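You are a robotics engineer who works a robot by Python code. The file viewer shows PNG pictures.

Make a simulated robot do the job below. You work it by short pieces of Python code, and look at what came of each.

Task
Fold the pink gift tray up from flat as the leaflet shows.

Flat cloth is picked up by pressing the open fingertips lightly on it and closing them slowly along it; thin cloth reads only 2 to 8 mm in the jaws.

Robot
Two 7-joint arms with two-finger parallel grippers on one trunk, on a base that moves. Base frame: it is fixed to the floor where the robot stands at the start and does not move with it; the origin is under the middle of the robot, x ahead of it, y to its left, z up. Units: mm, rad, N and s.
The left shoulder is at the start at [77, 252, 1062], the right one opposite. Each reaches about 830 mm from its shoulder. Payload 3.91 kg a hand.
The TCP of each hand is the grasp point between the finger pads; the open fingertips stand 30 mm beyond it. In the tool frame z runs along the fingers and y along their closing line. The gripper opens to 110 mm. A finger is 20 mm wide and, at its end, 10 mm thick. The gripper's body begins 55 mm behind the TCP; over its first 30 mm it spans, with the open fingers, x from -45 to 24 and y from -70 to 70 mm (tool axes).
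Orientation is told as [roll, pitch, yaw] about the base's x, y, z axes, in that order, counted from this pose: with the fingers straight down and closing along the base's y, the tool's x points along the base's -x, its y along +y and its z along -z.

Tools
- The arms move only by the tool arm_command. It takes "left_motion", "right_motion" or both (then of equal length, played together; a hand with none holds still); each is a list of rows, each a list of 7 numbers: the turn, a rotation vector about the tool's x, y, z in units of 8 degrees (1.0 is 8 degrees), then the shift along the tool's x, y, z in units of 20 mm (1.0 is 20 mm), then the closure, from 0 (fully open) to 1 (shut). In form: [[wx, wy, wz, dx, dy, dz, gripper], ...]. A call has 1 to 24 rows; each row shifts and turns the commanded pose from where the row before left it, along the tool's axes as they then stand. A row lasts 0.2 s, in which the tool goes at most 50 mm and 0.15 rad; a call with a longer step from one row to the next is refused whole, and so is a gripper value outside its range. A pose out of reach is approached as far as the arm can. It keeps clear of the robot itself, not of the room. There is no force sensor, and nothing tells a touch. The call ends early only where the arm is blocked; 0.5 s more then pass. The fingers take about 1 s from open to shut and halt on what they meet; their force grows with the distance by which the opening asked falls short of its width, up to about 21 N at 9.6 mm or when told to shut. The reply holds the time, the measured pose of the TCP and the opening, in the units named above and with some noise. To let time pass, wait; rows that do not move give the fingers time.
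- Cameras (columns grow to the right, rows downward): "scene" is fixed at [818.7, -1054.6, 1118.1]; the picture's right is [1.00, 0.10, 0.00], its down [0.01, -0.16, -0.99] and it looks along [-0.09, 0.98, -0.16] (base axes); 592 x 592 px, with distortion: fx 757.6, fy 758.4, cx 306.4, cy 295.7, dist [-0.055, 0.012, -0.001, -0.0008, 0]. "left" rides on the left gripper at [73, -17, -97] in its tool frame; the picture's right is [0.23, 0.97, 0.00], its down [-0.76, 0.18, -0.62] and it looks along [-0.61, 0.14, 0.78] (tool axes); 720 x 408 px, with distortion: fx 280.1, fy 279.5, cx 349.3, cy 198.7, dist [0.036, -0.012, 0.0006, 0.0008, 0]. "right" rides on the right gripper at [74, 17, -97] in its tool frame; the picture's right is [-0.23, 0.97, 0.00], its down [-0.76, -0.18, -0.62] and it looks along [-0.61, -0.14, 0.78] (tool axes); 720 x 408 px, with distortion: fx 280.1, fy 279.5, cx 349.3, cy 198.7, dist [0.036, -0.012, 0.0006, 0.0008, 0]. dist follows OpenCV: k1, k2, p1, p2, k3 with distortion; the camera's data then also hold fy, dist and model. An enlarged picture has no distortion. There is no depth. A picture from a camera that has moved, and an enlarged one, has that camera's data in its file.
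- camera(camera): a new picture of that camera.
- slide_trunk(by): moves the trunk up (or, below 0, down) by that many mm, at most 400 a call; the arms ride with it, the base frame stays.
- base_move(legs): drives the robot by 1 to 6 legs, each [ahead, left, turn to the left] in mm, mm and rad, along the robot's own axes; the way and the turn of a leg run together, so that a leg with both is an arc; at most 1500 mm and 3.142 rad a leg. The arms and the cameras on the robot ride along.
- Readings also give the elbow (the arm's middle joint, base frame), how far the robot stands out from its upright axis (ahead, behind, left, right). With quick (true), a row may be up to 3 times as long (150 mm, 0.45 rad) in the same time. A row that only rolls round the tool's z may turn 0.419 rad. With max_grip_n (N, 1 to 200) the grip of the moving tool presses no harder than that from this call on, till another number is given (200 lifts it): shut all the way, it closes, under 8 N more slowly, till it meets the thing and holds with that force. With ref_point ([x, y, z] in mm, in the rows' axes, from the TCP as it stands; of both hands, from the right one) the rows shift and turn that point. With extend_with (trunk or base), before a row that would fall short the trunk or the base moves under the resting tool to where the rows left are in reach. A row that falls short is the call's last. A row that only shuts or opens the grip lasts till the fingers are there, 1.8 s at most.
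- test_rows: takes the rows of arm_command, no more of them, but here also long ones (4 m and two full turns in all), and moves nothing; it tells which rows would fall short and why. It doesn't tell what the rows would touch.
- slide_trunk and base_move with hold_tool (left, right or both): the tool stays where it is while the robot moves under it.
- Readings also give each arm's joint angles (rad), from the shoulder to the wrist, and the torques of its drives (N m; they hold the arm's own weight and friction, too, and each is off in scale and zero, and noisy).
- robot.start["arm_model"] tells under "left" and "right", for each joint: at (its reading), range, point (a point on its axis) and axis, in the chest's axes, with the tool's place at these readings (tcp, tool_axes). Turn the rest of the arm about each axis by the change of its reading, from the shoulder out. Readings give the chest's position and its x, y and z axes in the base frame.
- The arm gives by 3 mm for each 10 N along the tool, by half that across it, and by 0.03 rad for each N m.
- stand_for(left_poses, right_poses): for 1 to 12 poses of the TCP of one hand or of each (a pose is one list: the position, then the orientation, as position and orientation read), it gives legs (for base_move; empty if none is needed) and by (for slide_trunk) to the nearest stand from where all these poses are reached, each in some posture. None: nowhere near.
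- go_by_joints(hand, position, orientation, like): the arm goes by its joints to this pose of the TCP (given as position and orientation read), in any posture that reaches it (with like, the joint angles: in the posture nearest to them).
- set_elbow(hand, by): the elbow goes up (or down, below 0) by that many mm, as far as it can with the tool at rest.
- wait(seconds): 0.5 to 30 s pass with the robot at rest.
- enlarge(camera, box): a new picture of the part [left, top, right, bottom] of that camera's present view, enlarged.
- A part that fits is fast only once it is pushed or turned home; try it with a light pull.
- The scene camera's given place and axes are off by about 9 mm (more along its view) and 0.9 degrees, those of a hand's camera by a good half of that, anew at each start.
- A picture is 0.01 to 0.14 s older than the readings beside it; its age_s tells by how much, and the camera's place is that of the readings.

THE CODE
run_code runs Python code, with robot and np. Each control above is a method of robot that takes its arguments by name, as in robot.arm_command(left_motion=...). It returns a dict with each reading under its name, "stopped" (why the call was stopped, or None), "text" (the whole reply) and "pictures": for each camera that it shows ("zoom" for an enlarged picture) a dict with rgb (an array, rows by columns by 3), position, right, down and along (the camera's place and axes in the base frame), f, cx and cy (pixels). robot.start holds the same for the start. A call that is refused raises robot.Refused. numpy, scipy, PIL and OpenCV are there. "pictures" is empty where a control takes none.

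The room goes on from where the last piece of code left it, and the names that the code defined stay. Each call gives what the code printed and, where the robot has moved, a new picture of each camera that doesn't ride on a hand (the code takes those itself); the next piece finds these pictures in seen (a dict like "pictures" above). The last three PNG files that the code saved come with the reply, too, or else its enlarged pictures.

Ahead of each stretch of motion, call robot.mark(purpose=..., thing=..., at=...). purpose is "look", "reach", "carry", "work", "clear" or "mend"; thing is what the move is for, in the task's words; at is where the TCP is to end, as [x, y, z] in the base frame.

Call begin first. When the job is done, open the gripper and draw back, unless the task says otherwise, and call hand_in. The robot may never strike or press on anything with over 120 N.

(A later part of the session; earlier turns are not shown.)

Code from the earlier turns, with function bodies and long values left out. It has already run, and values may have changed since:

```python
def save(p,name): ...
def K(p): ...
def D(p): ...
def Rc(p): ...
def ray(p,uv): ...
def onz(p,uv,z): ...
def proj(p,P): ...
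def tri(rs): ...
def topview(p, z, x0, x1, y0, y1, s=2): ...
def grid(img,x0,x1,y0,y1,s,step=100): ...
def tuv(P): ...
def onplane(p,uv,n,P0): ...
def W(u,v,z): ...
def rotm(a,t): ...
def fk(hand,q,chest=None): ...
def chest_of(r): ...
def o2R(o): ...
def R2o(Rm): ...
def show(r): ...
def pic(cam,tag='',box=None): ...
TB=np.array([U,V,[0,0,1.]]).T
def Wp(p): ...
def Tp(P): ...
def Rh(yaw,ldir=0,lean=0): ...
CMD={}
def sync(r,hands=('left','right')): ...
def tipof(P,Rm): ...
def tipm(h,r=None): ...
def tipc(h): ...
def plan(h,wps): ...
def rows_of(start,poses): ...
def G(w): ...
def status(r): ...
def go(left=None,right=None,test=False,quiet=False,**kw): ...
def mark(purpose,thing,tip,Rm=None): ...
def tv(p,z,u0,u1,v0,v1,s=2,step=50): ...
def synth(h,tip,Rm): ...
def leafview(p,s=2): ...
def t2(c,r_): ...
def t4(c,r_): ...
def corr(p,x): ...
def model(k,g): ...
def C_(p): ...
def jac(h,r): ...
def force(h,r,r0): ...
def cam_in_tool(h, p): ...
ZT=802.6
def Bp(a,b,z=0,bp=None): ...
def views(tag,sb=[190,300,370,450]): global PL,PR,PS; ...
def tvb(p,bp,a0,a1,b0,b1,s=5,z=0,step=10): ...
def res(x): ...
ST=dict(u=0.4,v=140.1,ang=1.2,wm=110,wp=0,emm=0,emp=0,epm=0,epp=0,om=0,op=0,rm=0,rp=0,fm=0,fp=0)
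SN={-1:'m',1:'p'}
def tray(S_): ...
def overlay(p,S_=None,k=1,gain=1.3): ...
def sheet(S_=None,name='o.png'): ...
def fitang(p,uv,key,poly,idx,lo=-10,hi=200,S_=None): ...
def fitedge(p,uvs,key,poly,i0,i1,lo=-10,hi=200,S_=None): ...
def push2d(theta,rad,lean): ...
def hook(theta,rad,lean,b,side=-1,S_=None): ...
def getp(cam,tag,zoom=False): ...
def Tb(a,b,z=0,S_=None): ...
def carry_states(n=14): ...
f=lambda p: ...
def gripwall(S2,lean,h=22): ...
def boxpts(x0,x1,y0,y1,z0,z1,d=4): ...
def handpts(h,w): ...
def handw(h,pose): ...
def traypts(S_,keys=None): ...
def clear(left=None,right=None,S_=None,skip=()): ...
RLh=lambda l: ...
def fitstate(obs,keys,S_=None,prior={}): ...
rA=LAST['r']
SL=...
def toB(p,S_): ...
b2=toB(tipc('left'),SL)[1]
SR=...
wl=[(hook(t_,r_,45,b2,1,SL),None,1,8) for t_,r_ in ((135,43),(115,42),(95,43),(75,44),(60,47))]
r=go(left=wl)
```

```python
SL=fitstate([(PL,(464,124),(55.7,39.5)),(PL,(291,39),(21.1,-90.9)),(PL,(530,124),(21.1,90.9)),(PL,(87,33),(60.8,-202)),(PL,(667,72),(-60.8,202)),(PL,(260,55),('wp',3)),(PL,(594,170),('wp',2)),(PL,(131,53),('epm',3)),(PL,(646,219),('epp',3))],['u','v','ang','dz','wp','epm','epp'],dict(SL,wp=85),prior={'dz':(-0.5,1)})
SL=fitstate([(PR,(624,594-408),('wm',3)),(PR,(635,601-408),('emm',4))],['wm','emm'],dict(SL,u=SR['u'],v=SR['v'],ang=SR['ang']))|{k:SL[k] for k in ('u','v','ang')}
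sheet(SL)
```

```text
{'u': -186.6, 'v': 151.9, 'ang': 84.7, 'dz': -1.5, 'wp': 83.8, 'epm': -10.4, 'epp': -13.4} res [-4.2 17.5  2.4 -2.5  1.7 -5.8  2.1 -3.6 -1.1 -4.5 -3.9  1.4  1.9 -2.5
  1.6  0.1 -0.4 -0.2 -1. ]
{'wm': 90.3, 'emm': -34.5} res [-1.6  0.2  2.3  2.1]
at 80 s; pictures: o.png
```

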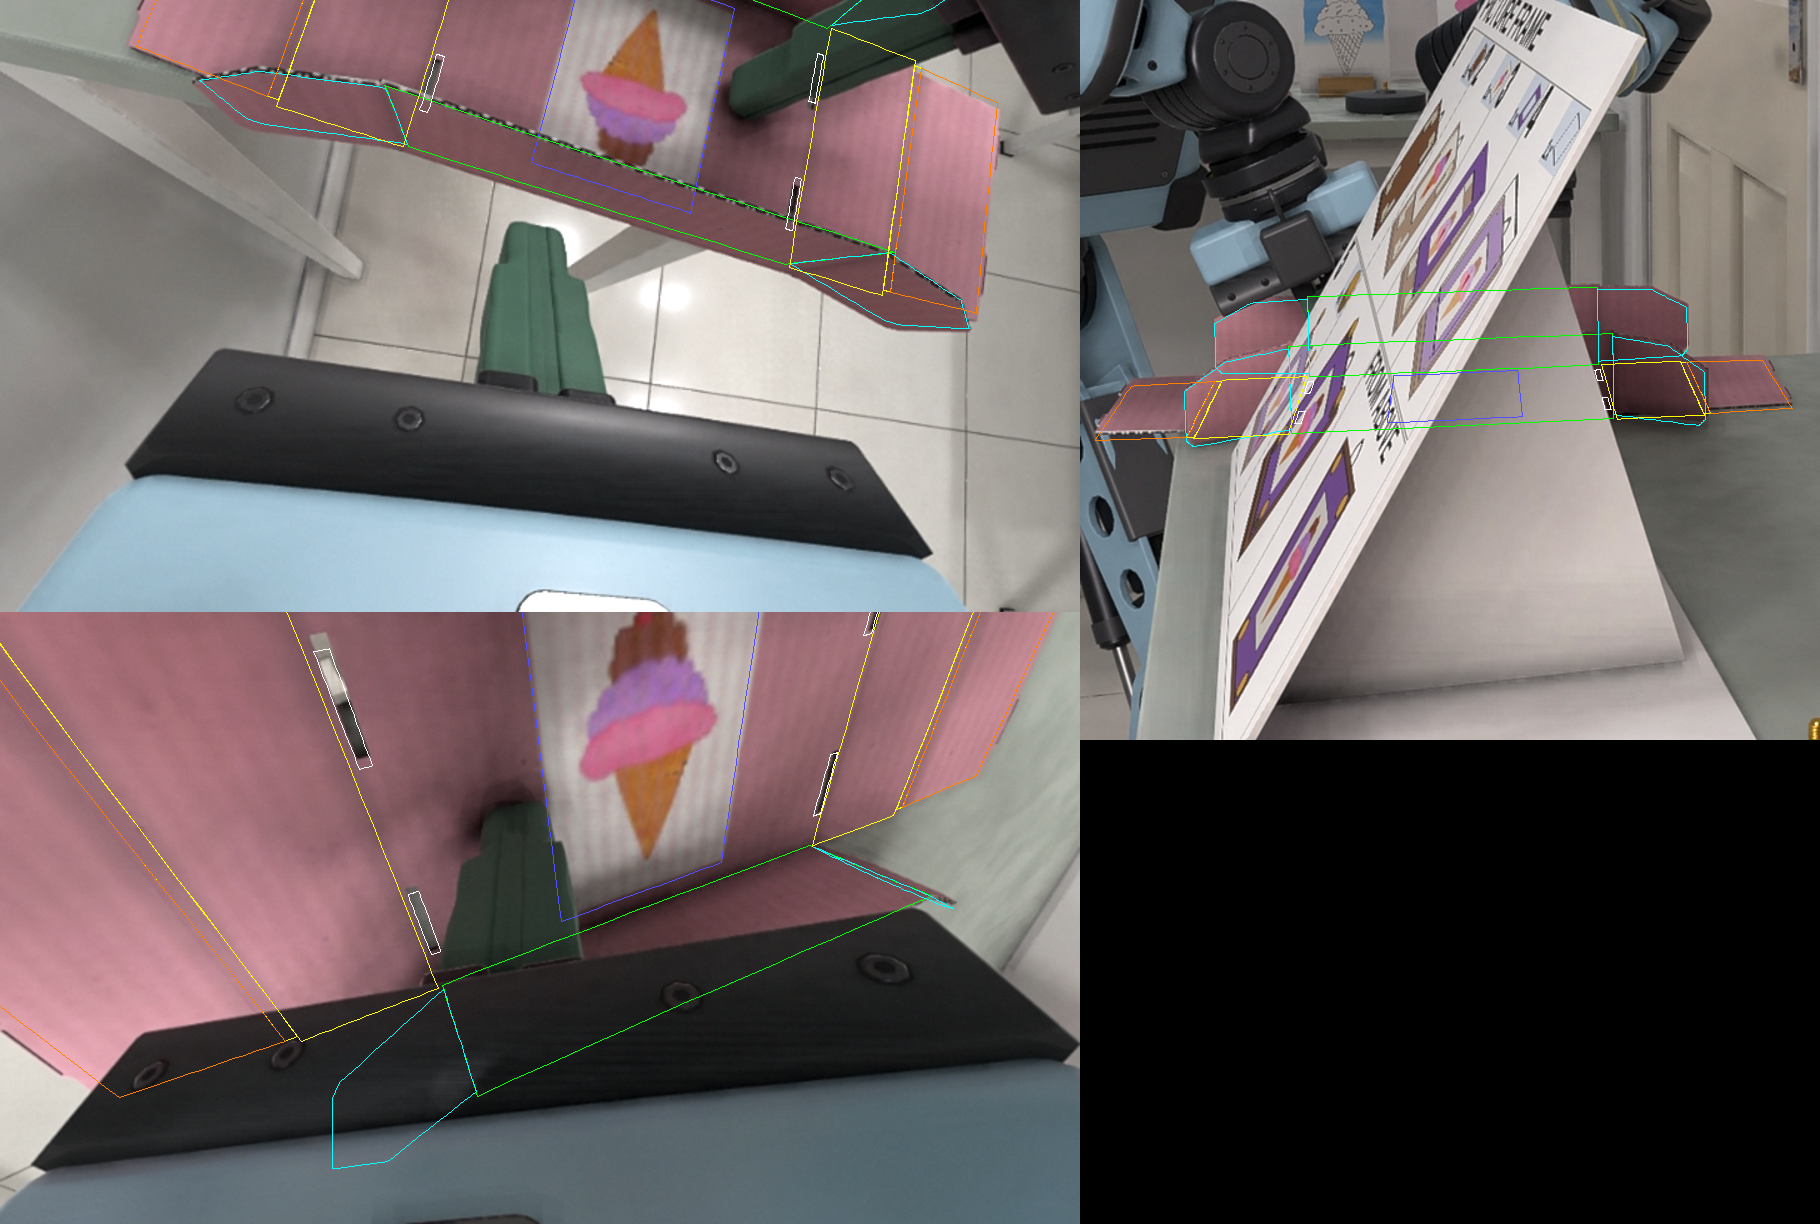

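```python
ST.update(u=-186,v=154.8,ang=84.6,wm=89,wp=86.5,emm=-34,emp=-28,epm=-12,epp=-14,dz=0)
def earpush(h,s,e,phi,Rm,l=42,z=13,S_=None,gap=0):
    S_=dict(S_ or ST); k='e'+SN[s]+SN[e]; S_[k]=phi; pg=tray(S_)[k]
    ll=(pg[1]-pg[0])/57.5; rr=(pg[5]-pg[0])/np.linalg.norm(pg[5]-pg[0]); o=pg[0]-2.5*rr
    S_[k]=phi+90; p2=tray(S_)[k]; m=(p2[1]-p2[0])/57.5
    F=(handpts(h,0)[0]-[0,0,30])@(TB.T@Rm).T
    tip=o+l*ll+z*rr
    for _ in range(3):
        Q=tip+F-o; sel=(Q@rr<47)
        tip=tip-m*((Q[sel]@m).max()+1+gap)
        tip[2]=ZT+z
    return tip
def earpath(h,s,e,phi0,phi1,Rf,S_=None,z=13):
    ph=list(np.arange(phi0+8,phi1-5,18))+[phi1]
    return [(earpush(h,s,e,p_,Rf(p_),S_=S_,z=z),Rf(p_),1,12 if p_<phi1 else 6) for p_ in ph]
RA=Rh(85,60,14)
p0=earpush('left',1,-1,-12,RA,gap=7)
wa=[(Tb(100,-90,40),Rh(85,75,30),1,25),(p0,RA,1,20)]
wb=earpath('left',1,-1,-12,157,lambda p_:Rh(85,60-min(1,max(0,p_/130))*70,14))
for w in wa+wb: print(toB(w[0],ST).round(1))
clear(left=wa,S_=ST); clear(left=wa+wb,S_=ST,skip=('epm',)); go(left=wa+wb,test=True)
```

```text
[100. -90.  40.]
[  94.6 -129.9   13. ]
[  81.  -134.1   13. ]
[  69.  -136.9   13. ]
[  56.6 -136.3   13. ]
[  43.9 -131.3   13. ]
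[  32.7 -121.4   13. ]
[  25.5 -107.2   13. ]
[ 22.7 -95.4  13. ]
[ 23.3 -83.   13. ]
[ 28.2 -70.3  13. ]
[ 37.4 -59.7  13. ]
6 rows; clearances <30: {'lf:wp': (21.2, 3), 'lf:epm': (8.1, 5), 'lf:om': (23.7, 5), 'lf:rm': (27.0, 5), 'lf:fm': (28.4, 5), 'rf:table': (0.0, 0), 'rf:floor': (0.8, 0), 'rf:op': (23.5, 0)}
27 rows; clearances <30: {'lf:table': (12.2, 13), 'lf:floor': (11.4, 23), 'lf:wp': (18.9, 26), 'lf:om': (10.6, 11), 'lf:rm': (11.0, 11), 'lf:fm': (12.2, 11), 'rf:table': (0.0, 0), 'rf:floor': (0.8, 0), 'rf:op': (23.5, 0)}
27 rows: every row is in reach
at 80 s; pictures: scene
```

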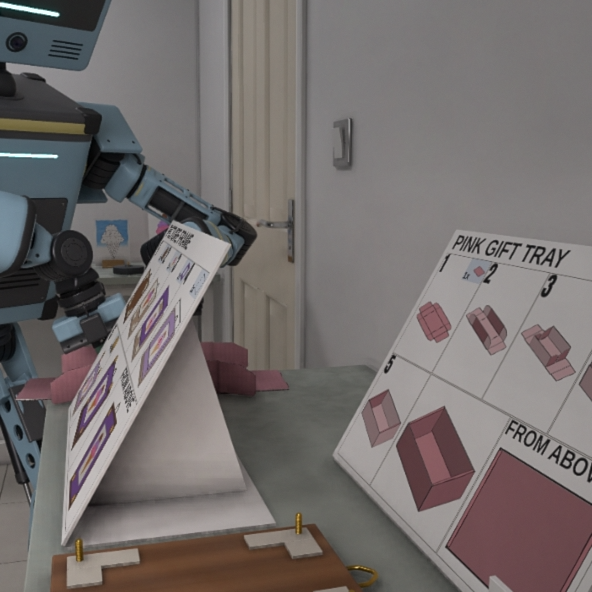

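```python
mark('reach','corner flap (ear) of the pink gift tray',wa[-1][0],RA)
r=go(left=wa,right=[(tipc('right')+[0,0,-1.5],None,1,1)],quiet=True)
mark('work','corner flap (ear) of the pink gift tray',wb[-1][0],wb[-1][1])
r=go(left=wb); views('ear1',[150,300,310,460]); sheet(dict(ST,epm=150))
```

```text
left tip [-121.   187.1  815.4] m-c [ 2.   0.6 -0.2] rot [0.2 0.3 0.1] w 0.0 elbow [  -4.  480. 1048.] q [ 1.59  0.4  -1.36  1.36 -1.7   1.51  0.21]
right tip [-239.1  145.9  803.9] m-c [ 1.4 -3.1  3.8] rot [-0.3 -0.1  0.2] w 0.0 elbow [-590.   42. 1126.] q [ 1.89  0.46 -1.94  1.83 -2.01  0.87 -0.96]
at 86 s; pictures: scene, v.png, o.png
```

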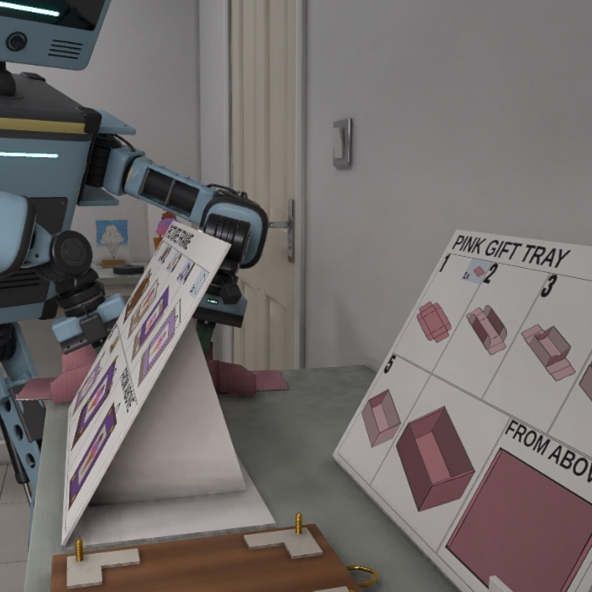

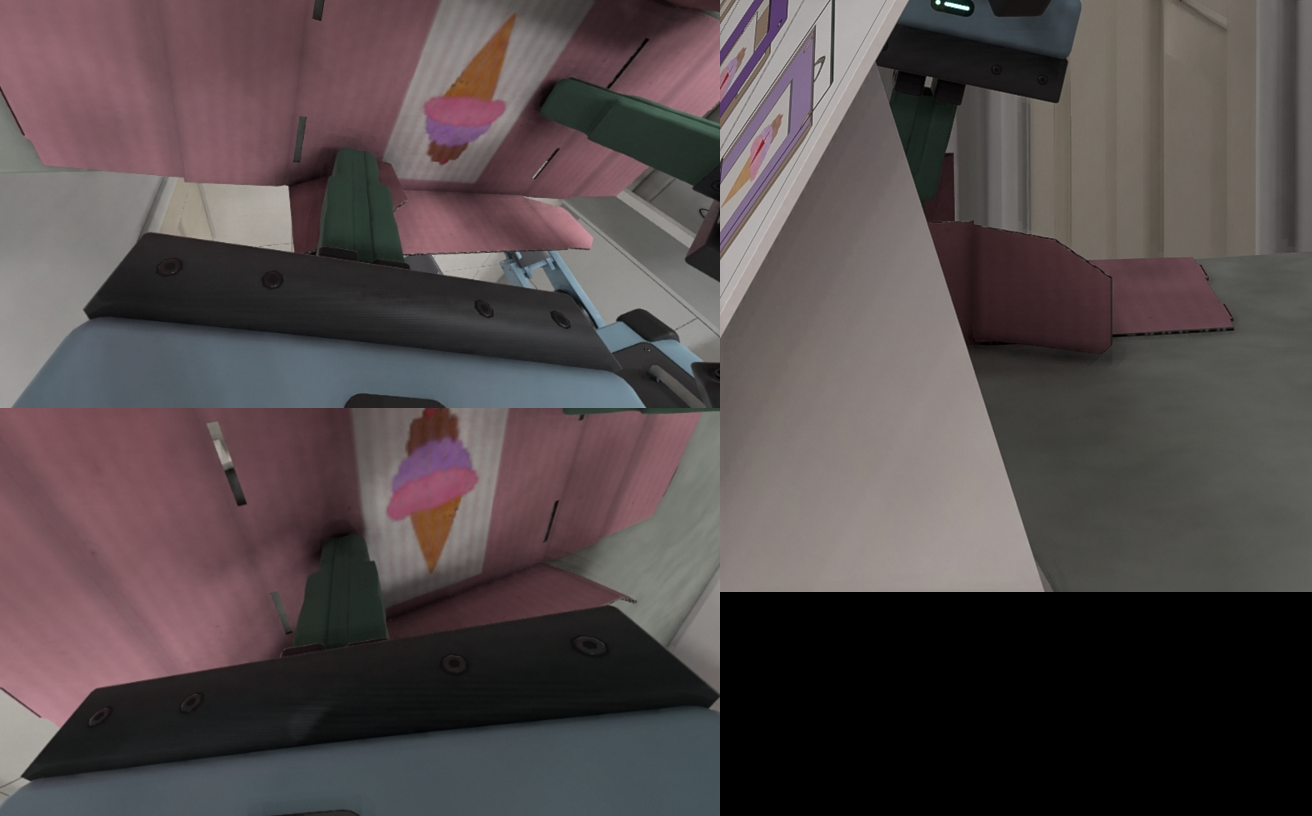

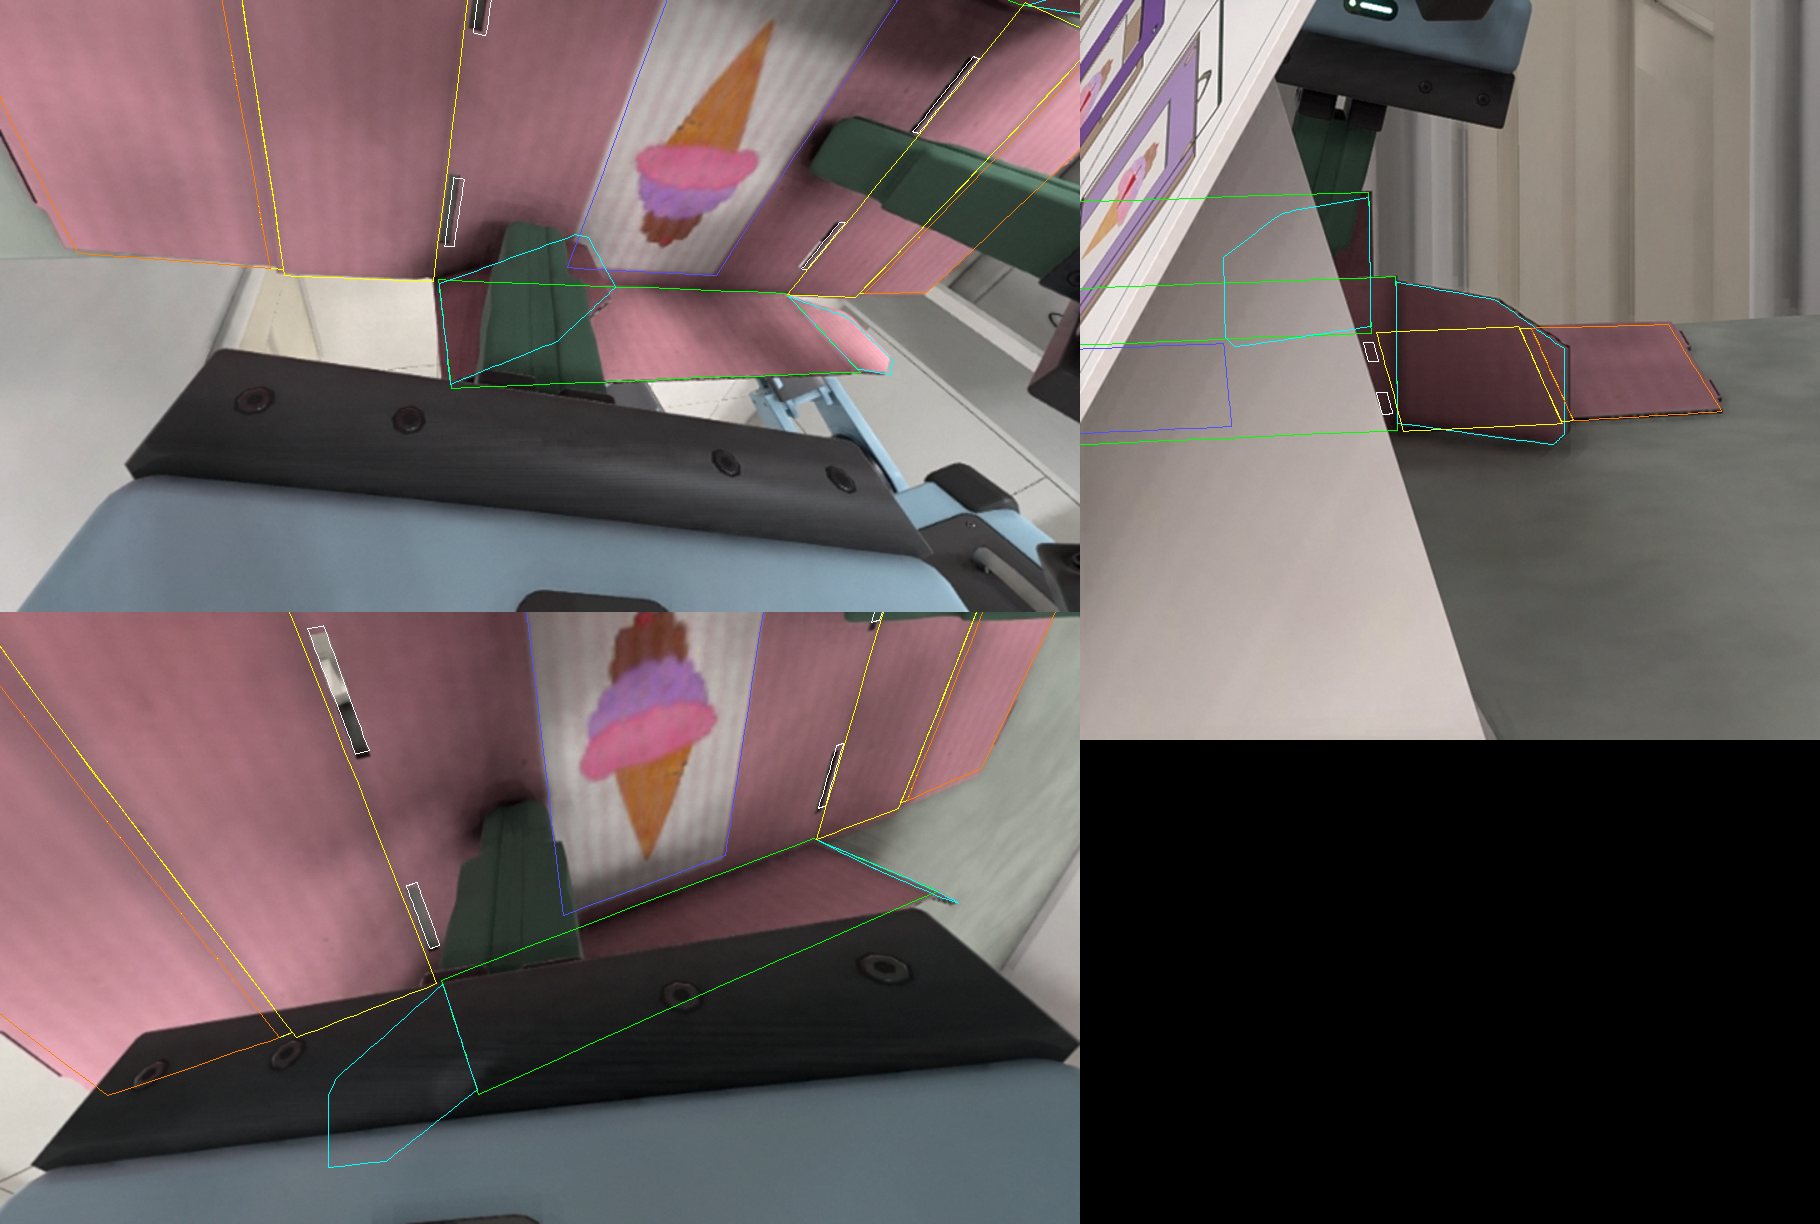

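```python
RB=Rh(88,72,20)
q0=earpush('left',-1,-1,-34,RB,gap=7)
wa=[(earpush('left',1,-1,130,CMD['left'][1],z=18),None,1,10),(earpush('left',1,-1,100,CMD['left'][1],z=28),None,1,12),(Tb(15,-116,50),None,1,15),(Tb(-60,-118,68),RB,1,25),(q0+[0,0,52],None,1,25),(q0,None,1,18)]
wb=earpath('left',-1,-1,-34,157,lambda p_:Rh(88,72-min(1,max(0,p_/130))*25,20-4*min(1,max(0,p_/130))))
clear(left=wa,S_=dict(ST,epm=88),skip=('epm',)); clear(left=wa+wb,S_=dict(ST,epm=88),skip=('emm',)); go(left=wa+wb,test=True)
mark('reach','far corner flap (ear) of the pink gift tray',q0,RB)
r=go(left=wa); views('ear2',[150,300,310,460]); sheet(dict(ST,epm=88))
```

```text
17 rows; clearances <30: {'lf:table': (11.4, 16), 'lf:floor': (13.0, 0), 'lf:wm': (17.9, 11), 'lf:emm': (7.9, 16), 'lf:wp': (23.0, 0), 'lf:om': (18.2, 2), 'rf:table': (0.0, 0), 'rf:floor': (0.6, 0), 'rf:op': (22.6, 0)}
40 rows; clearances <30: {'lf:table': (11.4, 27), 'lf:floor': (10.1, 34), 'lf:wm': (17.9, 11), 'lf:wp': (23.0, 0), 'lf:epm': (0.2, 3), 'lf:om': (9.8, 26), 'lf:rm': (9.8, 24), 'lf:fm': (9.8, 24), 'rf:table': (0.0, 0), 'rf:floor': (0.6, 0), 'rf:op': (22.6, 0)}
40 rows: every row is in reach
left tip [-88.8  23.9 815.8] m-c [ 1.9 -1.1  0.2] rot [-0.2 -0.   0.1] w 0.0 elbow [ -74.  402. 1061.] q [ 1.64  0.09 -1.32  0.8  -1.87  1.15 -0.  ]
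right tip [-239.1  145.9  803.9] m-c [ 1.4 -3.1  3.8] rot [-0.3 -0.1  0.2] w 0.0 elbow [-590.   42. 1126.] q [ 1.89  0.46 -1.94  1.83 -2.01  0.87 -0.96]
at 90 s; pictures: scene, v.png, o.png
```

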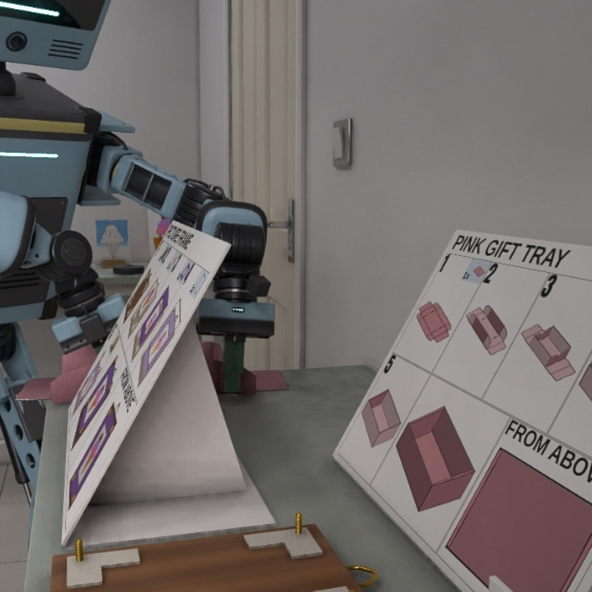

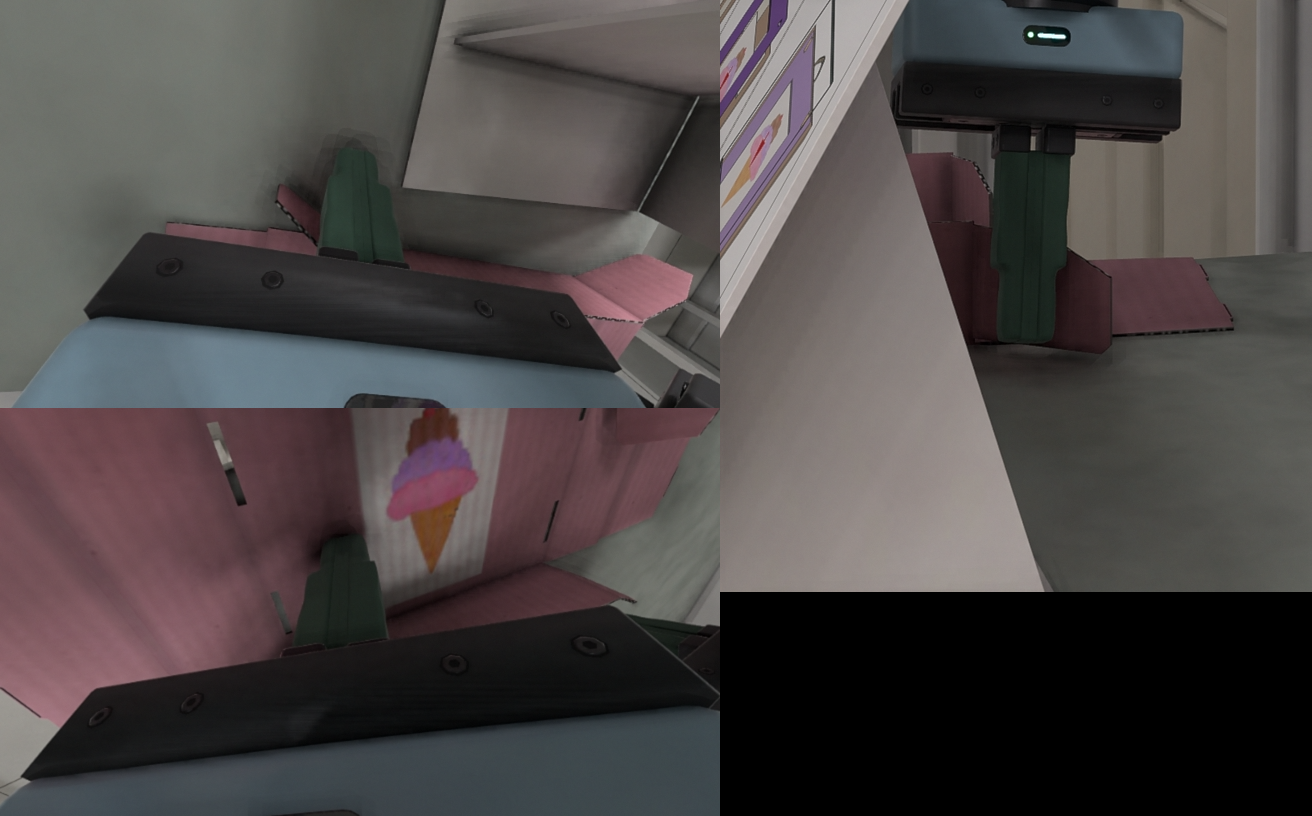

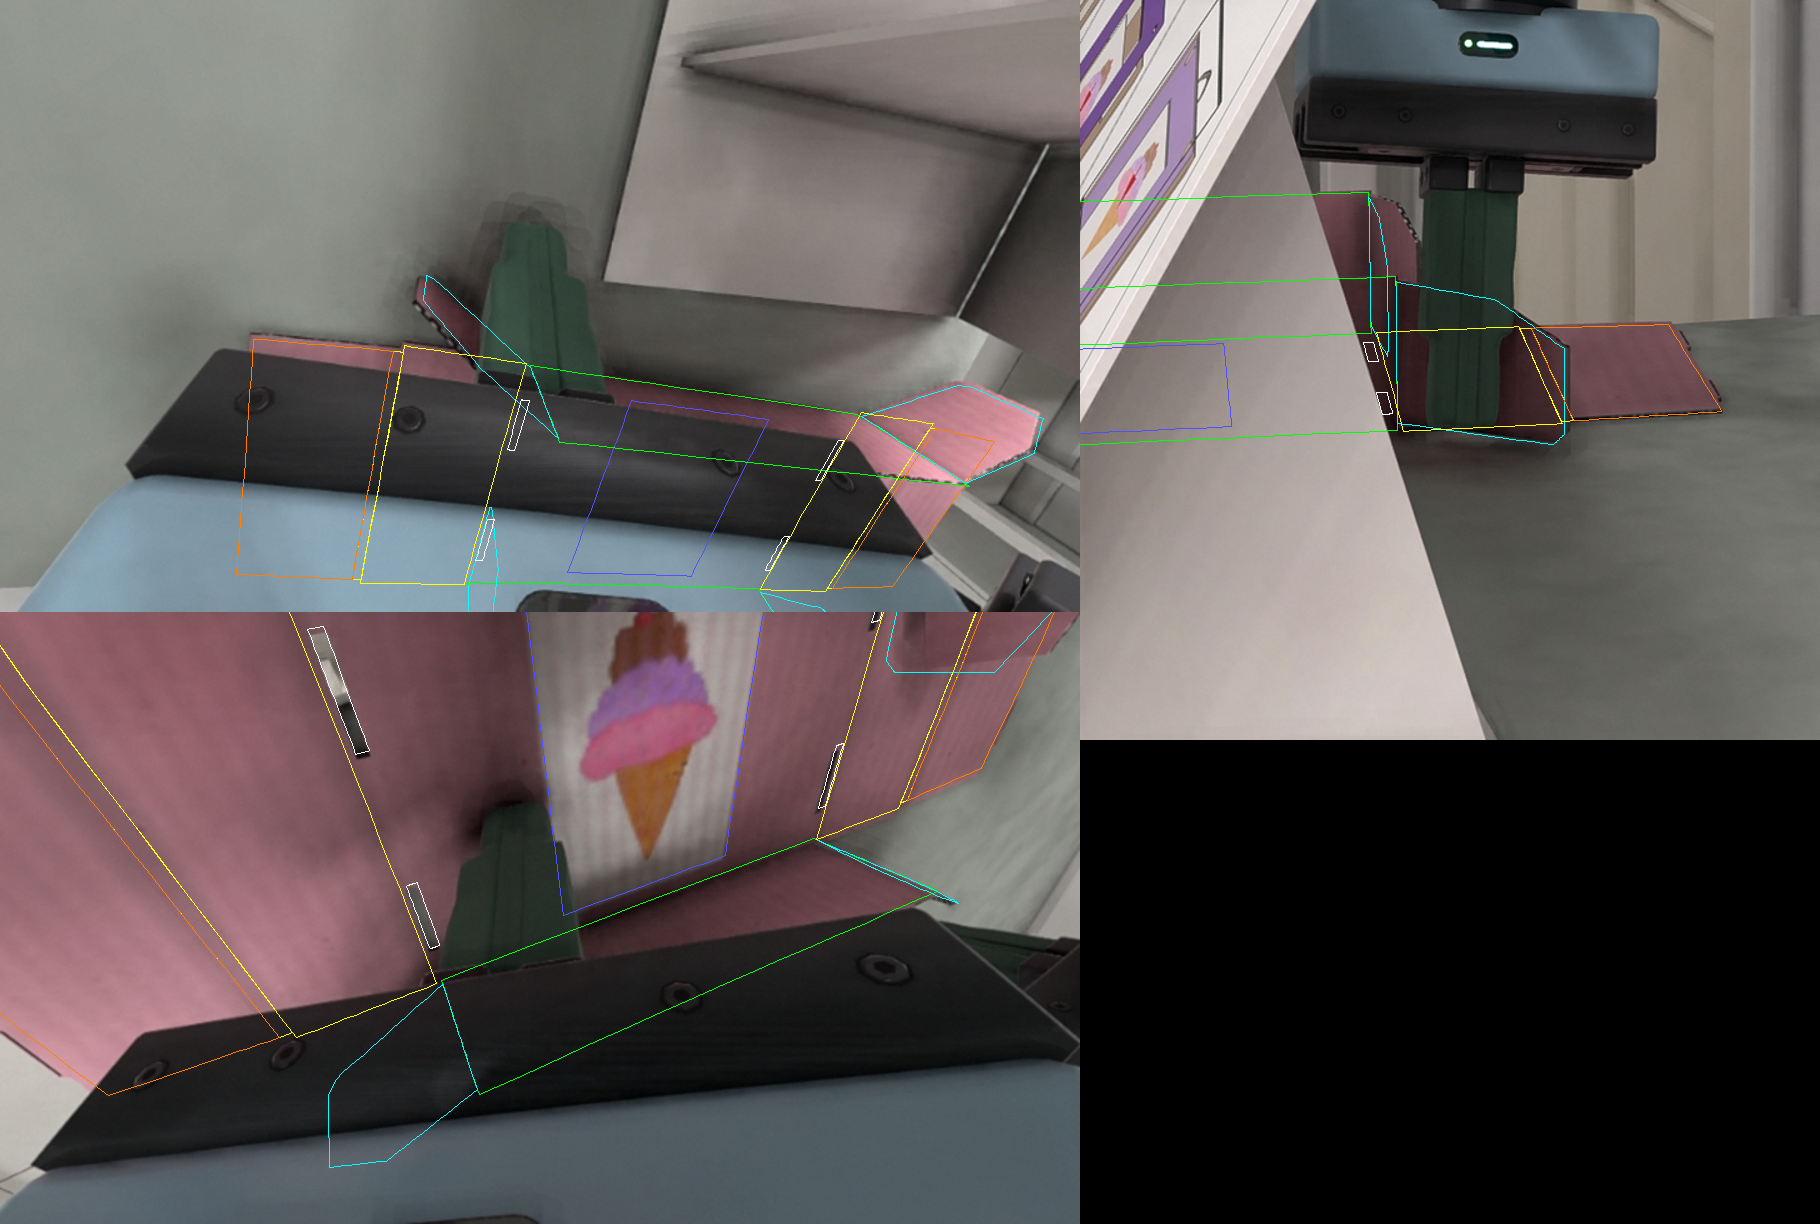

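```python
print(fitang(PR,(702,436-408),'epm','epm',3,40,120))
ST['epm']=73
wb=earpath('left',-1,-1,-34,160,lambda p_:Rh(88,72-min(1,max(0,p_/130))*25,20-4*min(1,max(0,p_/130))))
mark('work','far corner flap (ear) of the pink gift tray',wb[-1][0],wb[-1][1])
r=go(left=wb); views('ear2b',[150,300,310,460]); sheet(dict(ST,emm=158))
```

```text
(np.float64(9.662322192962671), np.float64(68.5))
left tip [-129.7  109.1  814.7] m-c [ 2.  -1.5 -0.9] rot [-0.2  0.4  0.3] w 0.0 elbow [ -22.  455. 1044.] q [ 1.58  0.31 -1.34  1.28 -1.84  1.29  0.24]
right tip [-240.6  149.8  804.5] m-c [-0.1  0.8  4.4] rot [-0.1  0.3  0.3] w 0.0 elbow [-590.   42. 1126.] q [ 1.89  0.46 -1.94  1.84 -2.    0.87 -0.97]
at 96 s; pictures: scene, v.png, o.png
```

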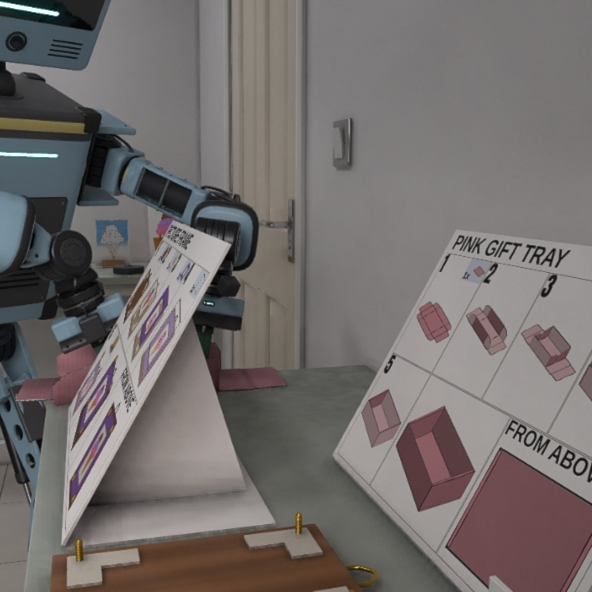

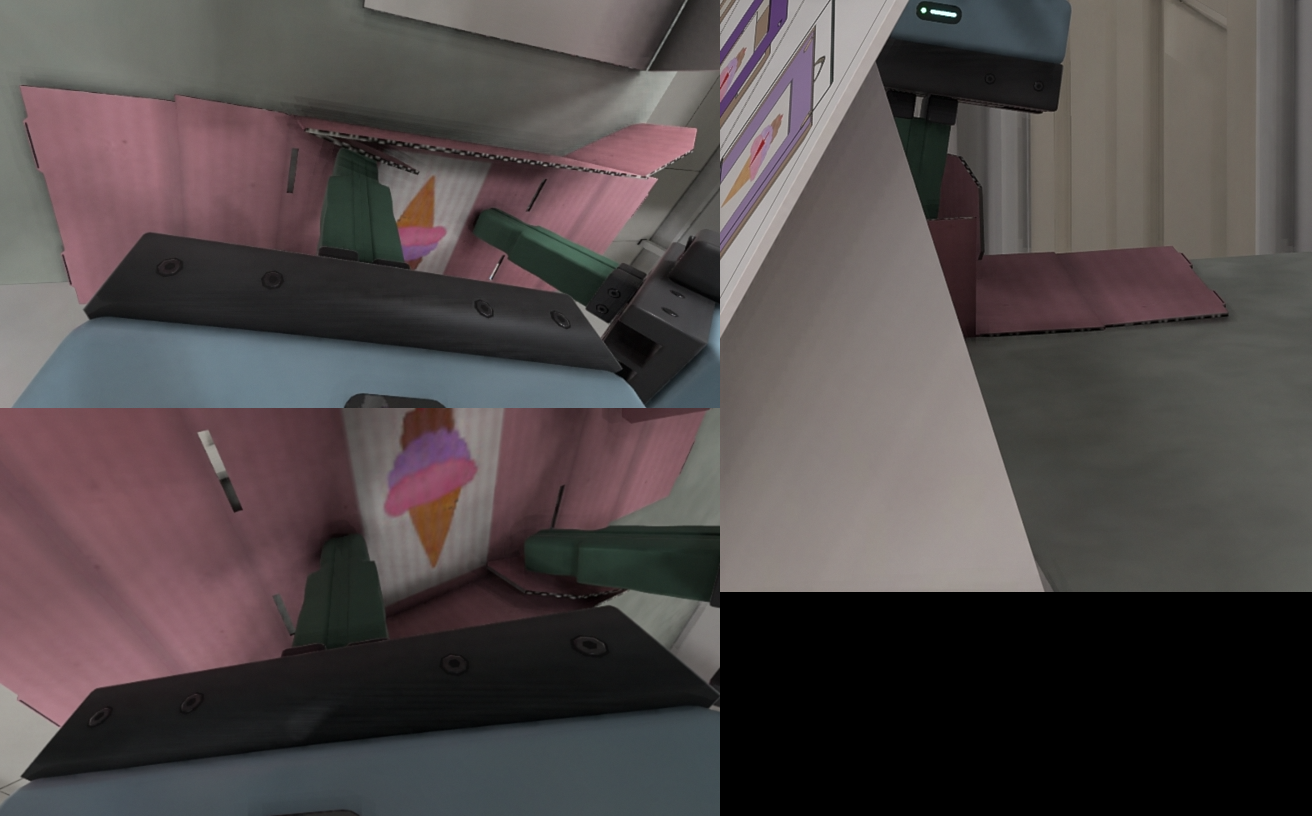

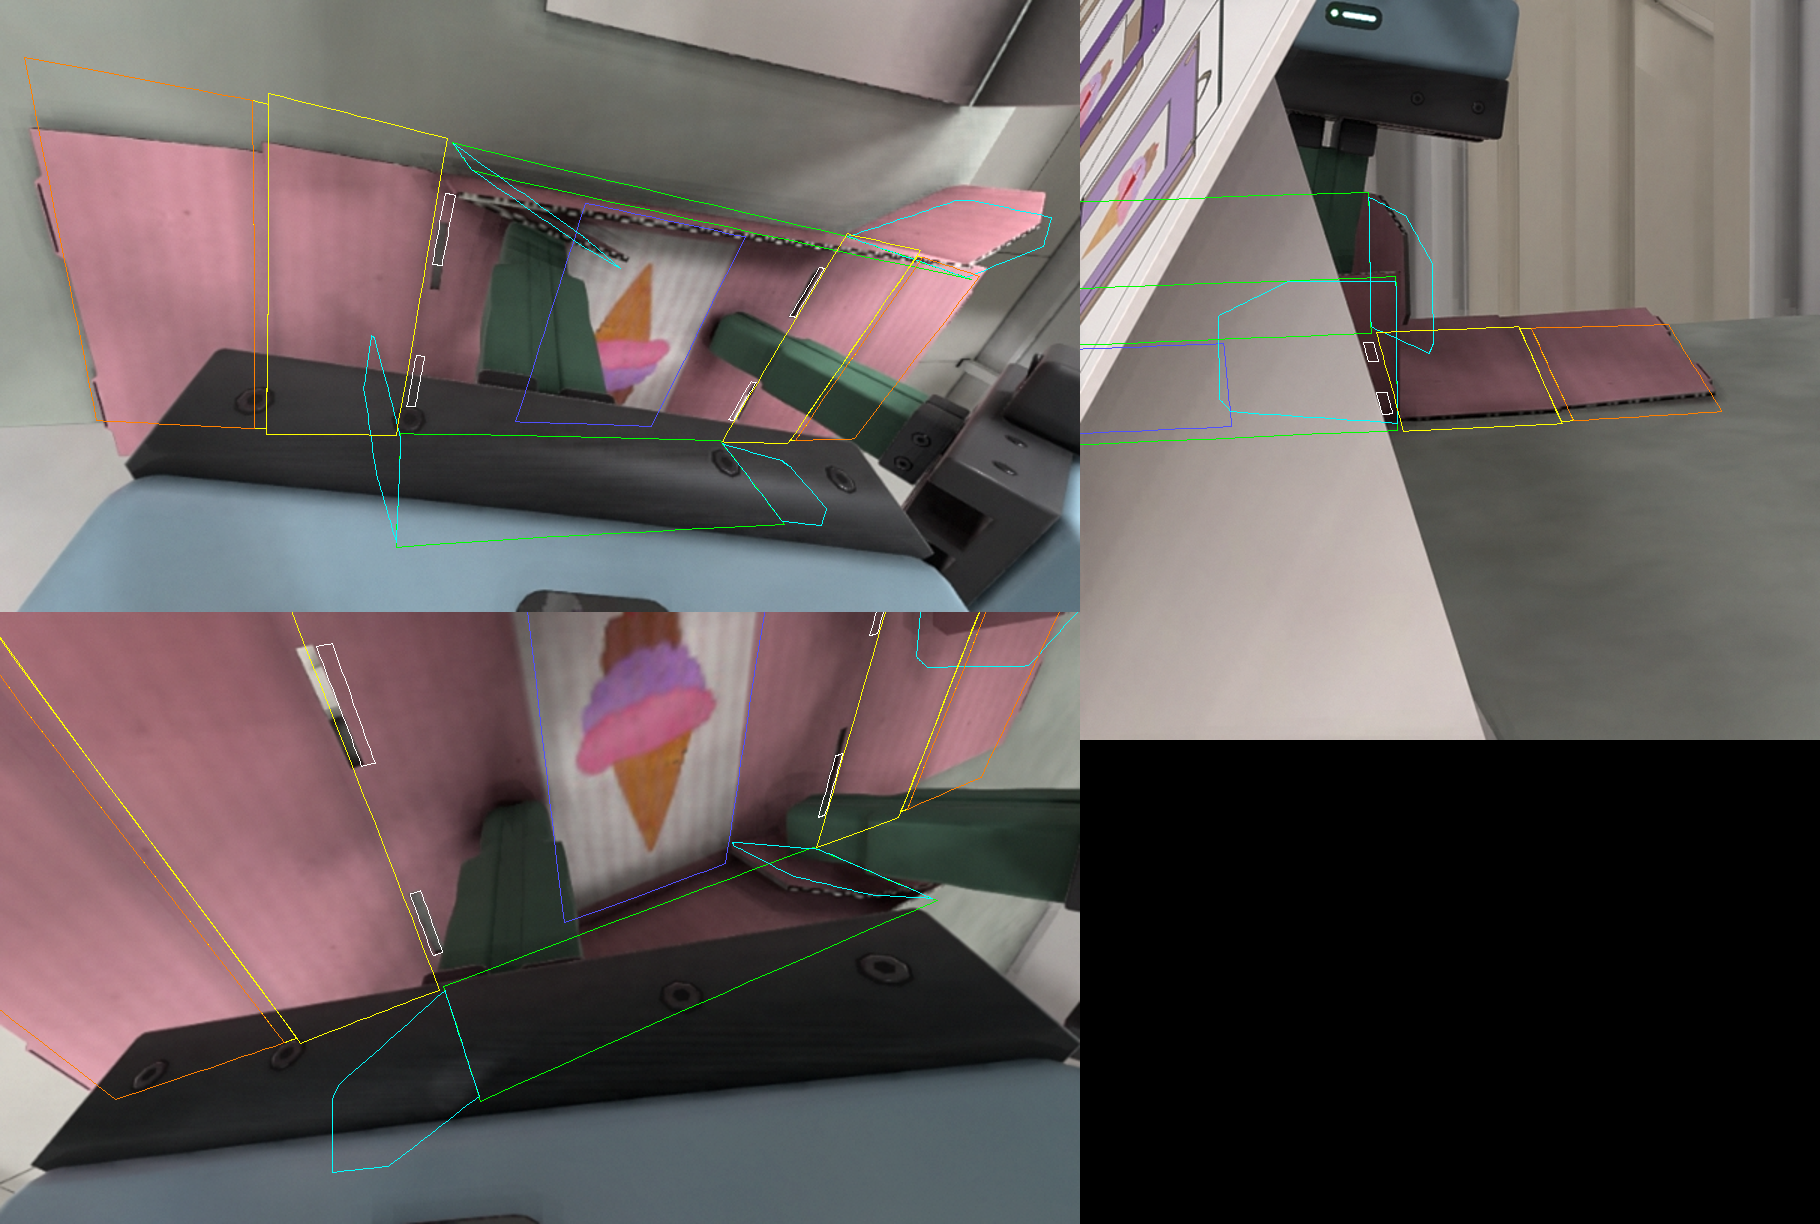

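```python
S2=fitstate([(PL,(21,85),(-60.8,-202)),(PL,(176,95),(-66.7,-147.3)),(PL,(295,148),(-48.7,-90.9)),(PL,(290,193),(-21.1,-90.9)),(PL,(545,180),(-48.7,90.9)),(PL,(528,211),(-21.1,90.9)),(PR,(202,431-408),(48.7,90.9)),(PR,(238,511-408),(21.1,90.9)),(PR,(562,486-408),(-21.1,-90.9))],['u','v','ang'])
ST.update(u=S2['u'],v=S2['v'],ang=S2['ang'])
RLhold=Rh(ST['ang'],ST['ang']-75,20)
Rc_=CMD['left'][1]
wa=[(earpush('left',-1,-1,135,Rc_,z=20),None,1,10),(earpush('left',-1,-1,108,Rc_,z=36),None,1,12),(earpush('left',-1,-1,92,Rc_,z=57),None,1,12),(Tb(-14,-62,60),RLhold,1,20),(Tb(-10,-44,14),None,1,16),(Tb(-10,-44,-1.5),None,1,5)]
clear(left=wa,S_=dict(ST,emm=85),skip=('emm',)); go(left=wa,test=True)
mark('reach','floor of the pink gift tray',wa[-1][0],RLhold)
r=go(left=wa); views('hold2',[150,300,310,460]); sheet(dict(ST,emm=85))
```

```text
{'u': -187.7, 'v': 160.6, 'ang': 87.9} res [-0.9 -0.7 -1.4 -0.6  0.4  0.2  0.   0.1  1.4 -1.5  0.5  0.2 -1.1  0.1
 -1.3 -0.6  0.7 -1.2]
Traceback (most recent call last):
  File "code51", line 6, in <module>
    wa=[(earpush('left',-1,-1,135,Rc_,z=20),None,1,10),(earpush('left',-1,-1,108,Rc_,z=36),None,1,12),(earpush('left',-1,-1,92,Rc_,z=57),None,1,12),(Tb(-14,-62,60),RLhold,1,20),(Tb(-10,-44,14),None,1,16),(Tb(-10,-44,-1.5),None,1,5)]
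                                                                                                       ~~~~~~~^^^^^^^^^^^^^^^^^^^^^^^^^^
  File "code47", line 11, in earpush
    tip=tip-m*((Q[sel]@m).max()+1+gap)
               ~~~~~~~~~~~~~~^^
ValueError: zero-size array to reduction operation maximum which has no identity
at 96 s; pictures: none, as the robot has not moved
```

```python
wa=[(earpush('left',-1,-1,135,Rc_,z=20),None,1,10),(earpush('left',-1,-1,108,Rc_,z=34),None,1,12),(earpush('left',-1,-1,90,Rc_,z=40)+[0,0,18],None,1,12),(Tb(-14,-62,60),RLhold,1,20),(Tb(-10,-44,14),None,1,16),(Tb(-10,-44,-1.5),None,1,5)]
clear(left=wa,S_=dict(ST,emm=85),skip=('emm',)); go(left=wa,test=True)
mark('reach','floor of the pink gift tray',wa[-1][0],RLhold)
r=go(left=wa); views('hold2',[150,300,310,460]); sheet(dict(ST,emm=85))
```

```text
19 rows; clearances <30: {'lf:table': (0.0, 18), 'lf:floor': (0.2, 17), 'lf:wm': (15.5, 0), 'lf:epm': (20.9, 4), 'lf:om': (20.8, 2), 'lb:epm': (18.2, 18), 'rf:table': (0.0, 0), 'rf:floor': (0.3, 0), 'rf:op': (24.2, 0)}
19 rows: every row is in reach
left tip [-141.8  147.8  804.6] m-c [ 2.3 -1.1  3.5] rot [-0.2  0.2  0.2] w 0.0 elbow [ -18.  468. 1036.] q [ 1.54  0.34 -1.31  1.26 -1.68  1.38  0.17]
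right tip [-240.7  149.7  804.6] m-c [-0.2  0.7  4.5] rot [-0.   0.2  0.4] w 0.0 elbow [-590.   42. 1126.] q [ 1.89  0.46 -1.94  1.84 -2.    0.87 -0.97]
at 100 s; pictures: scene, v.png, o.png
```

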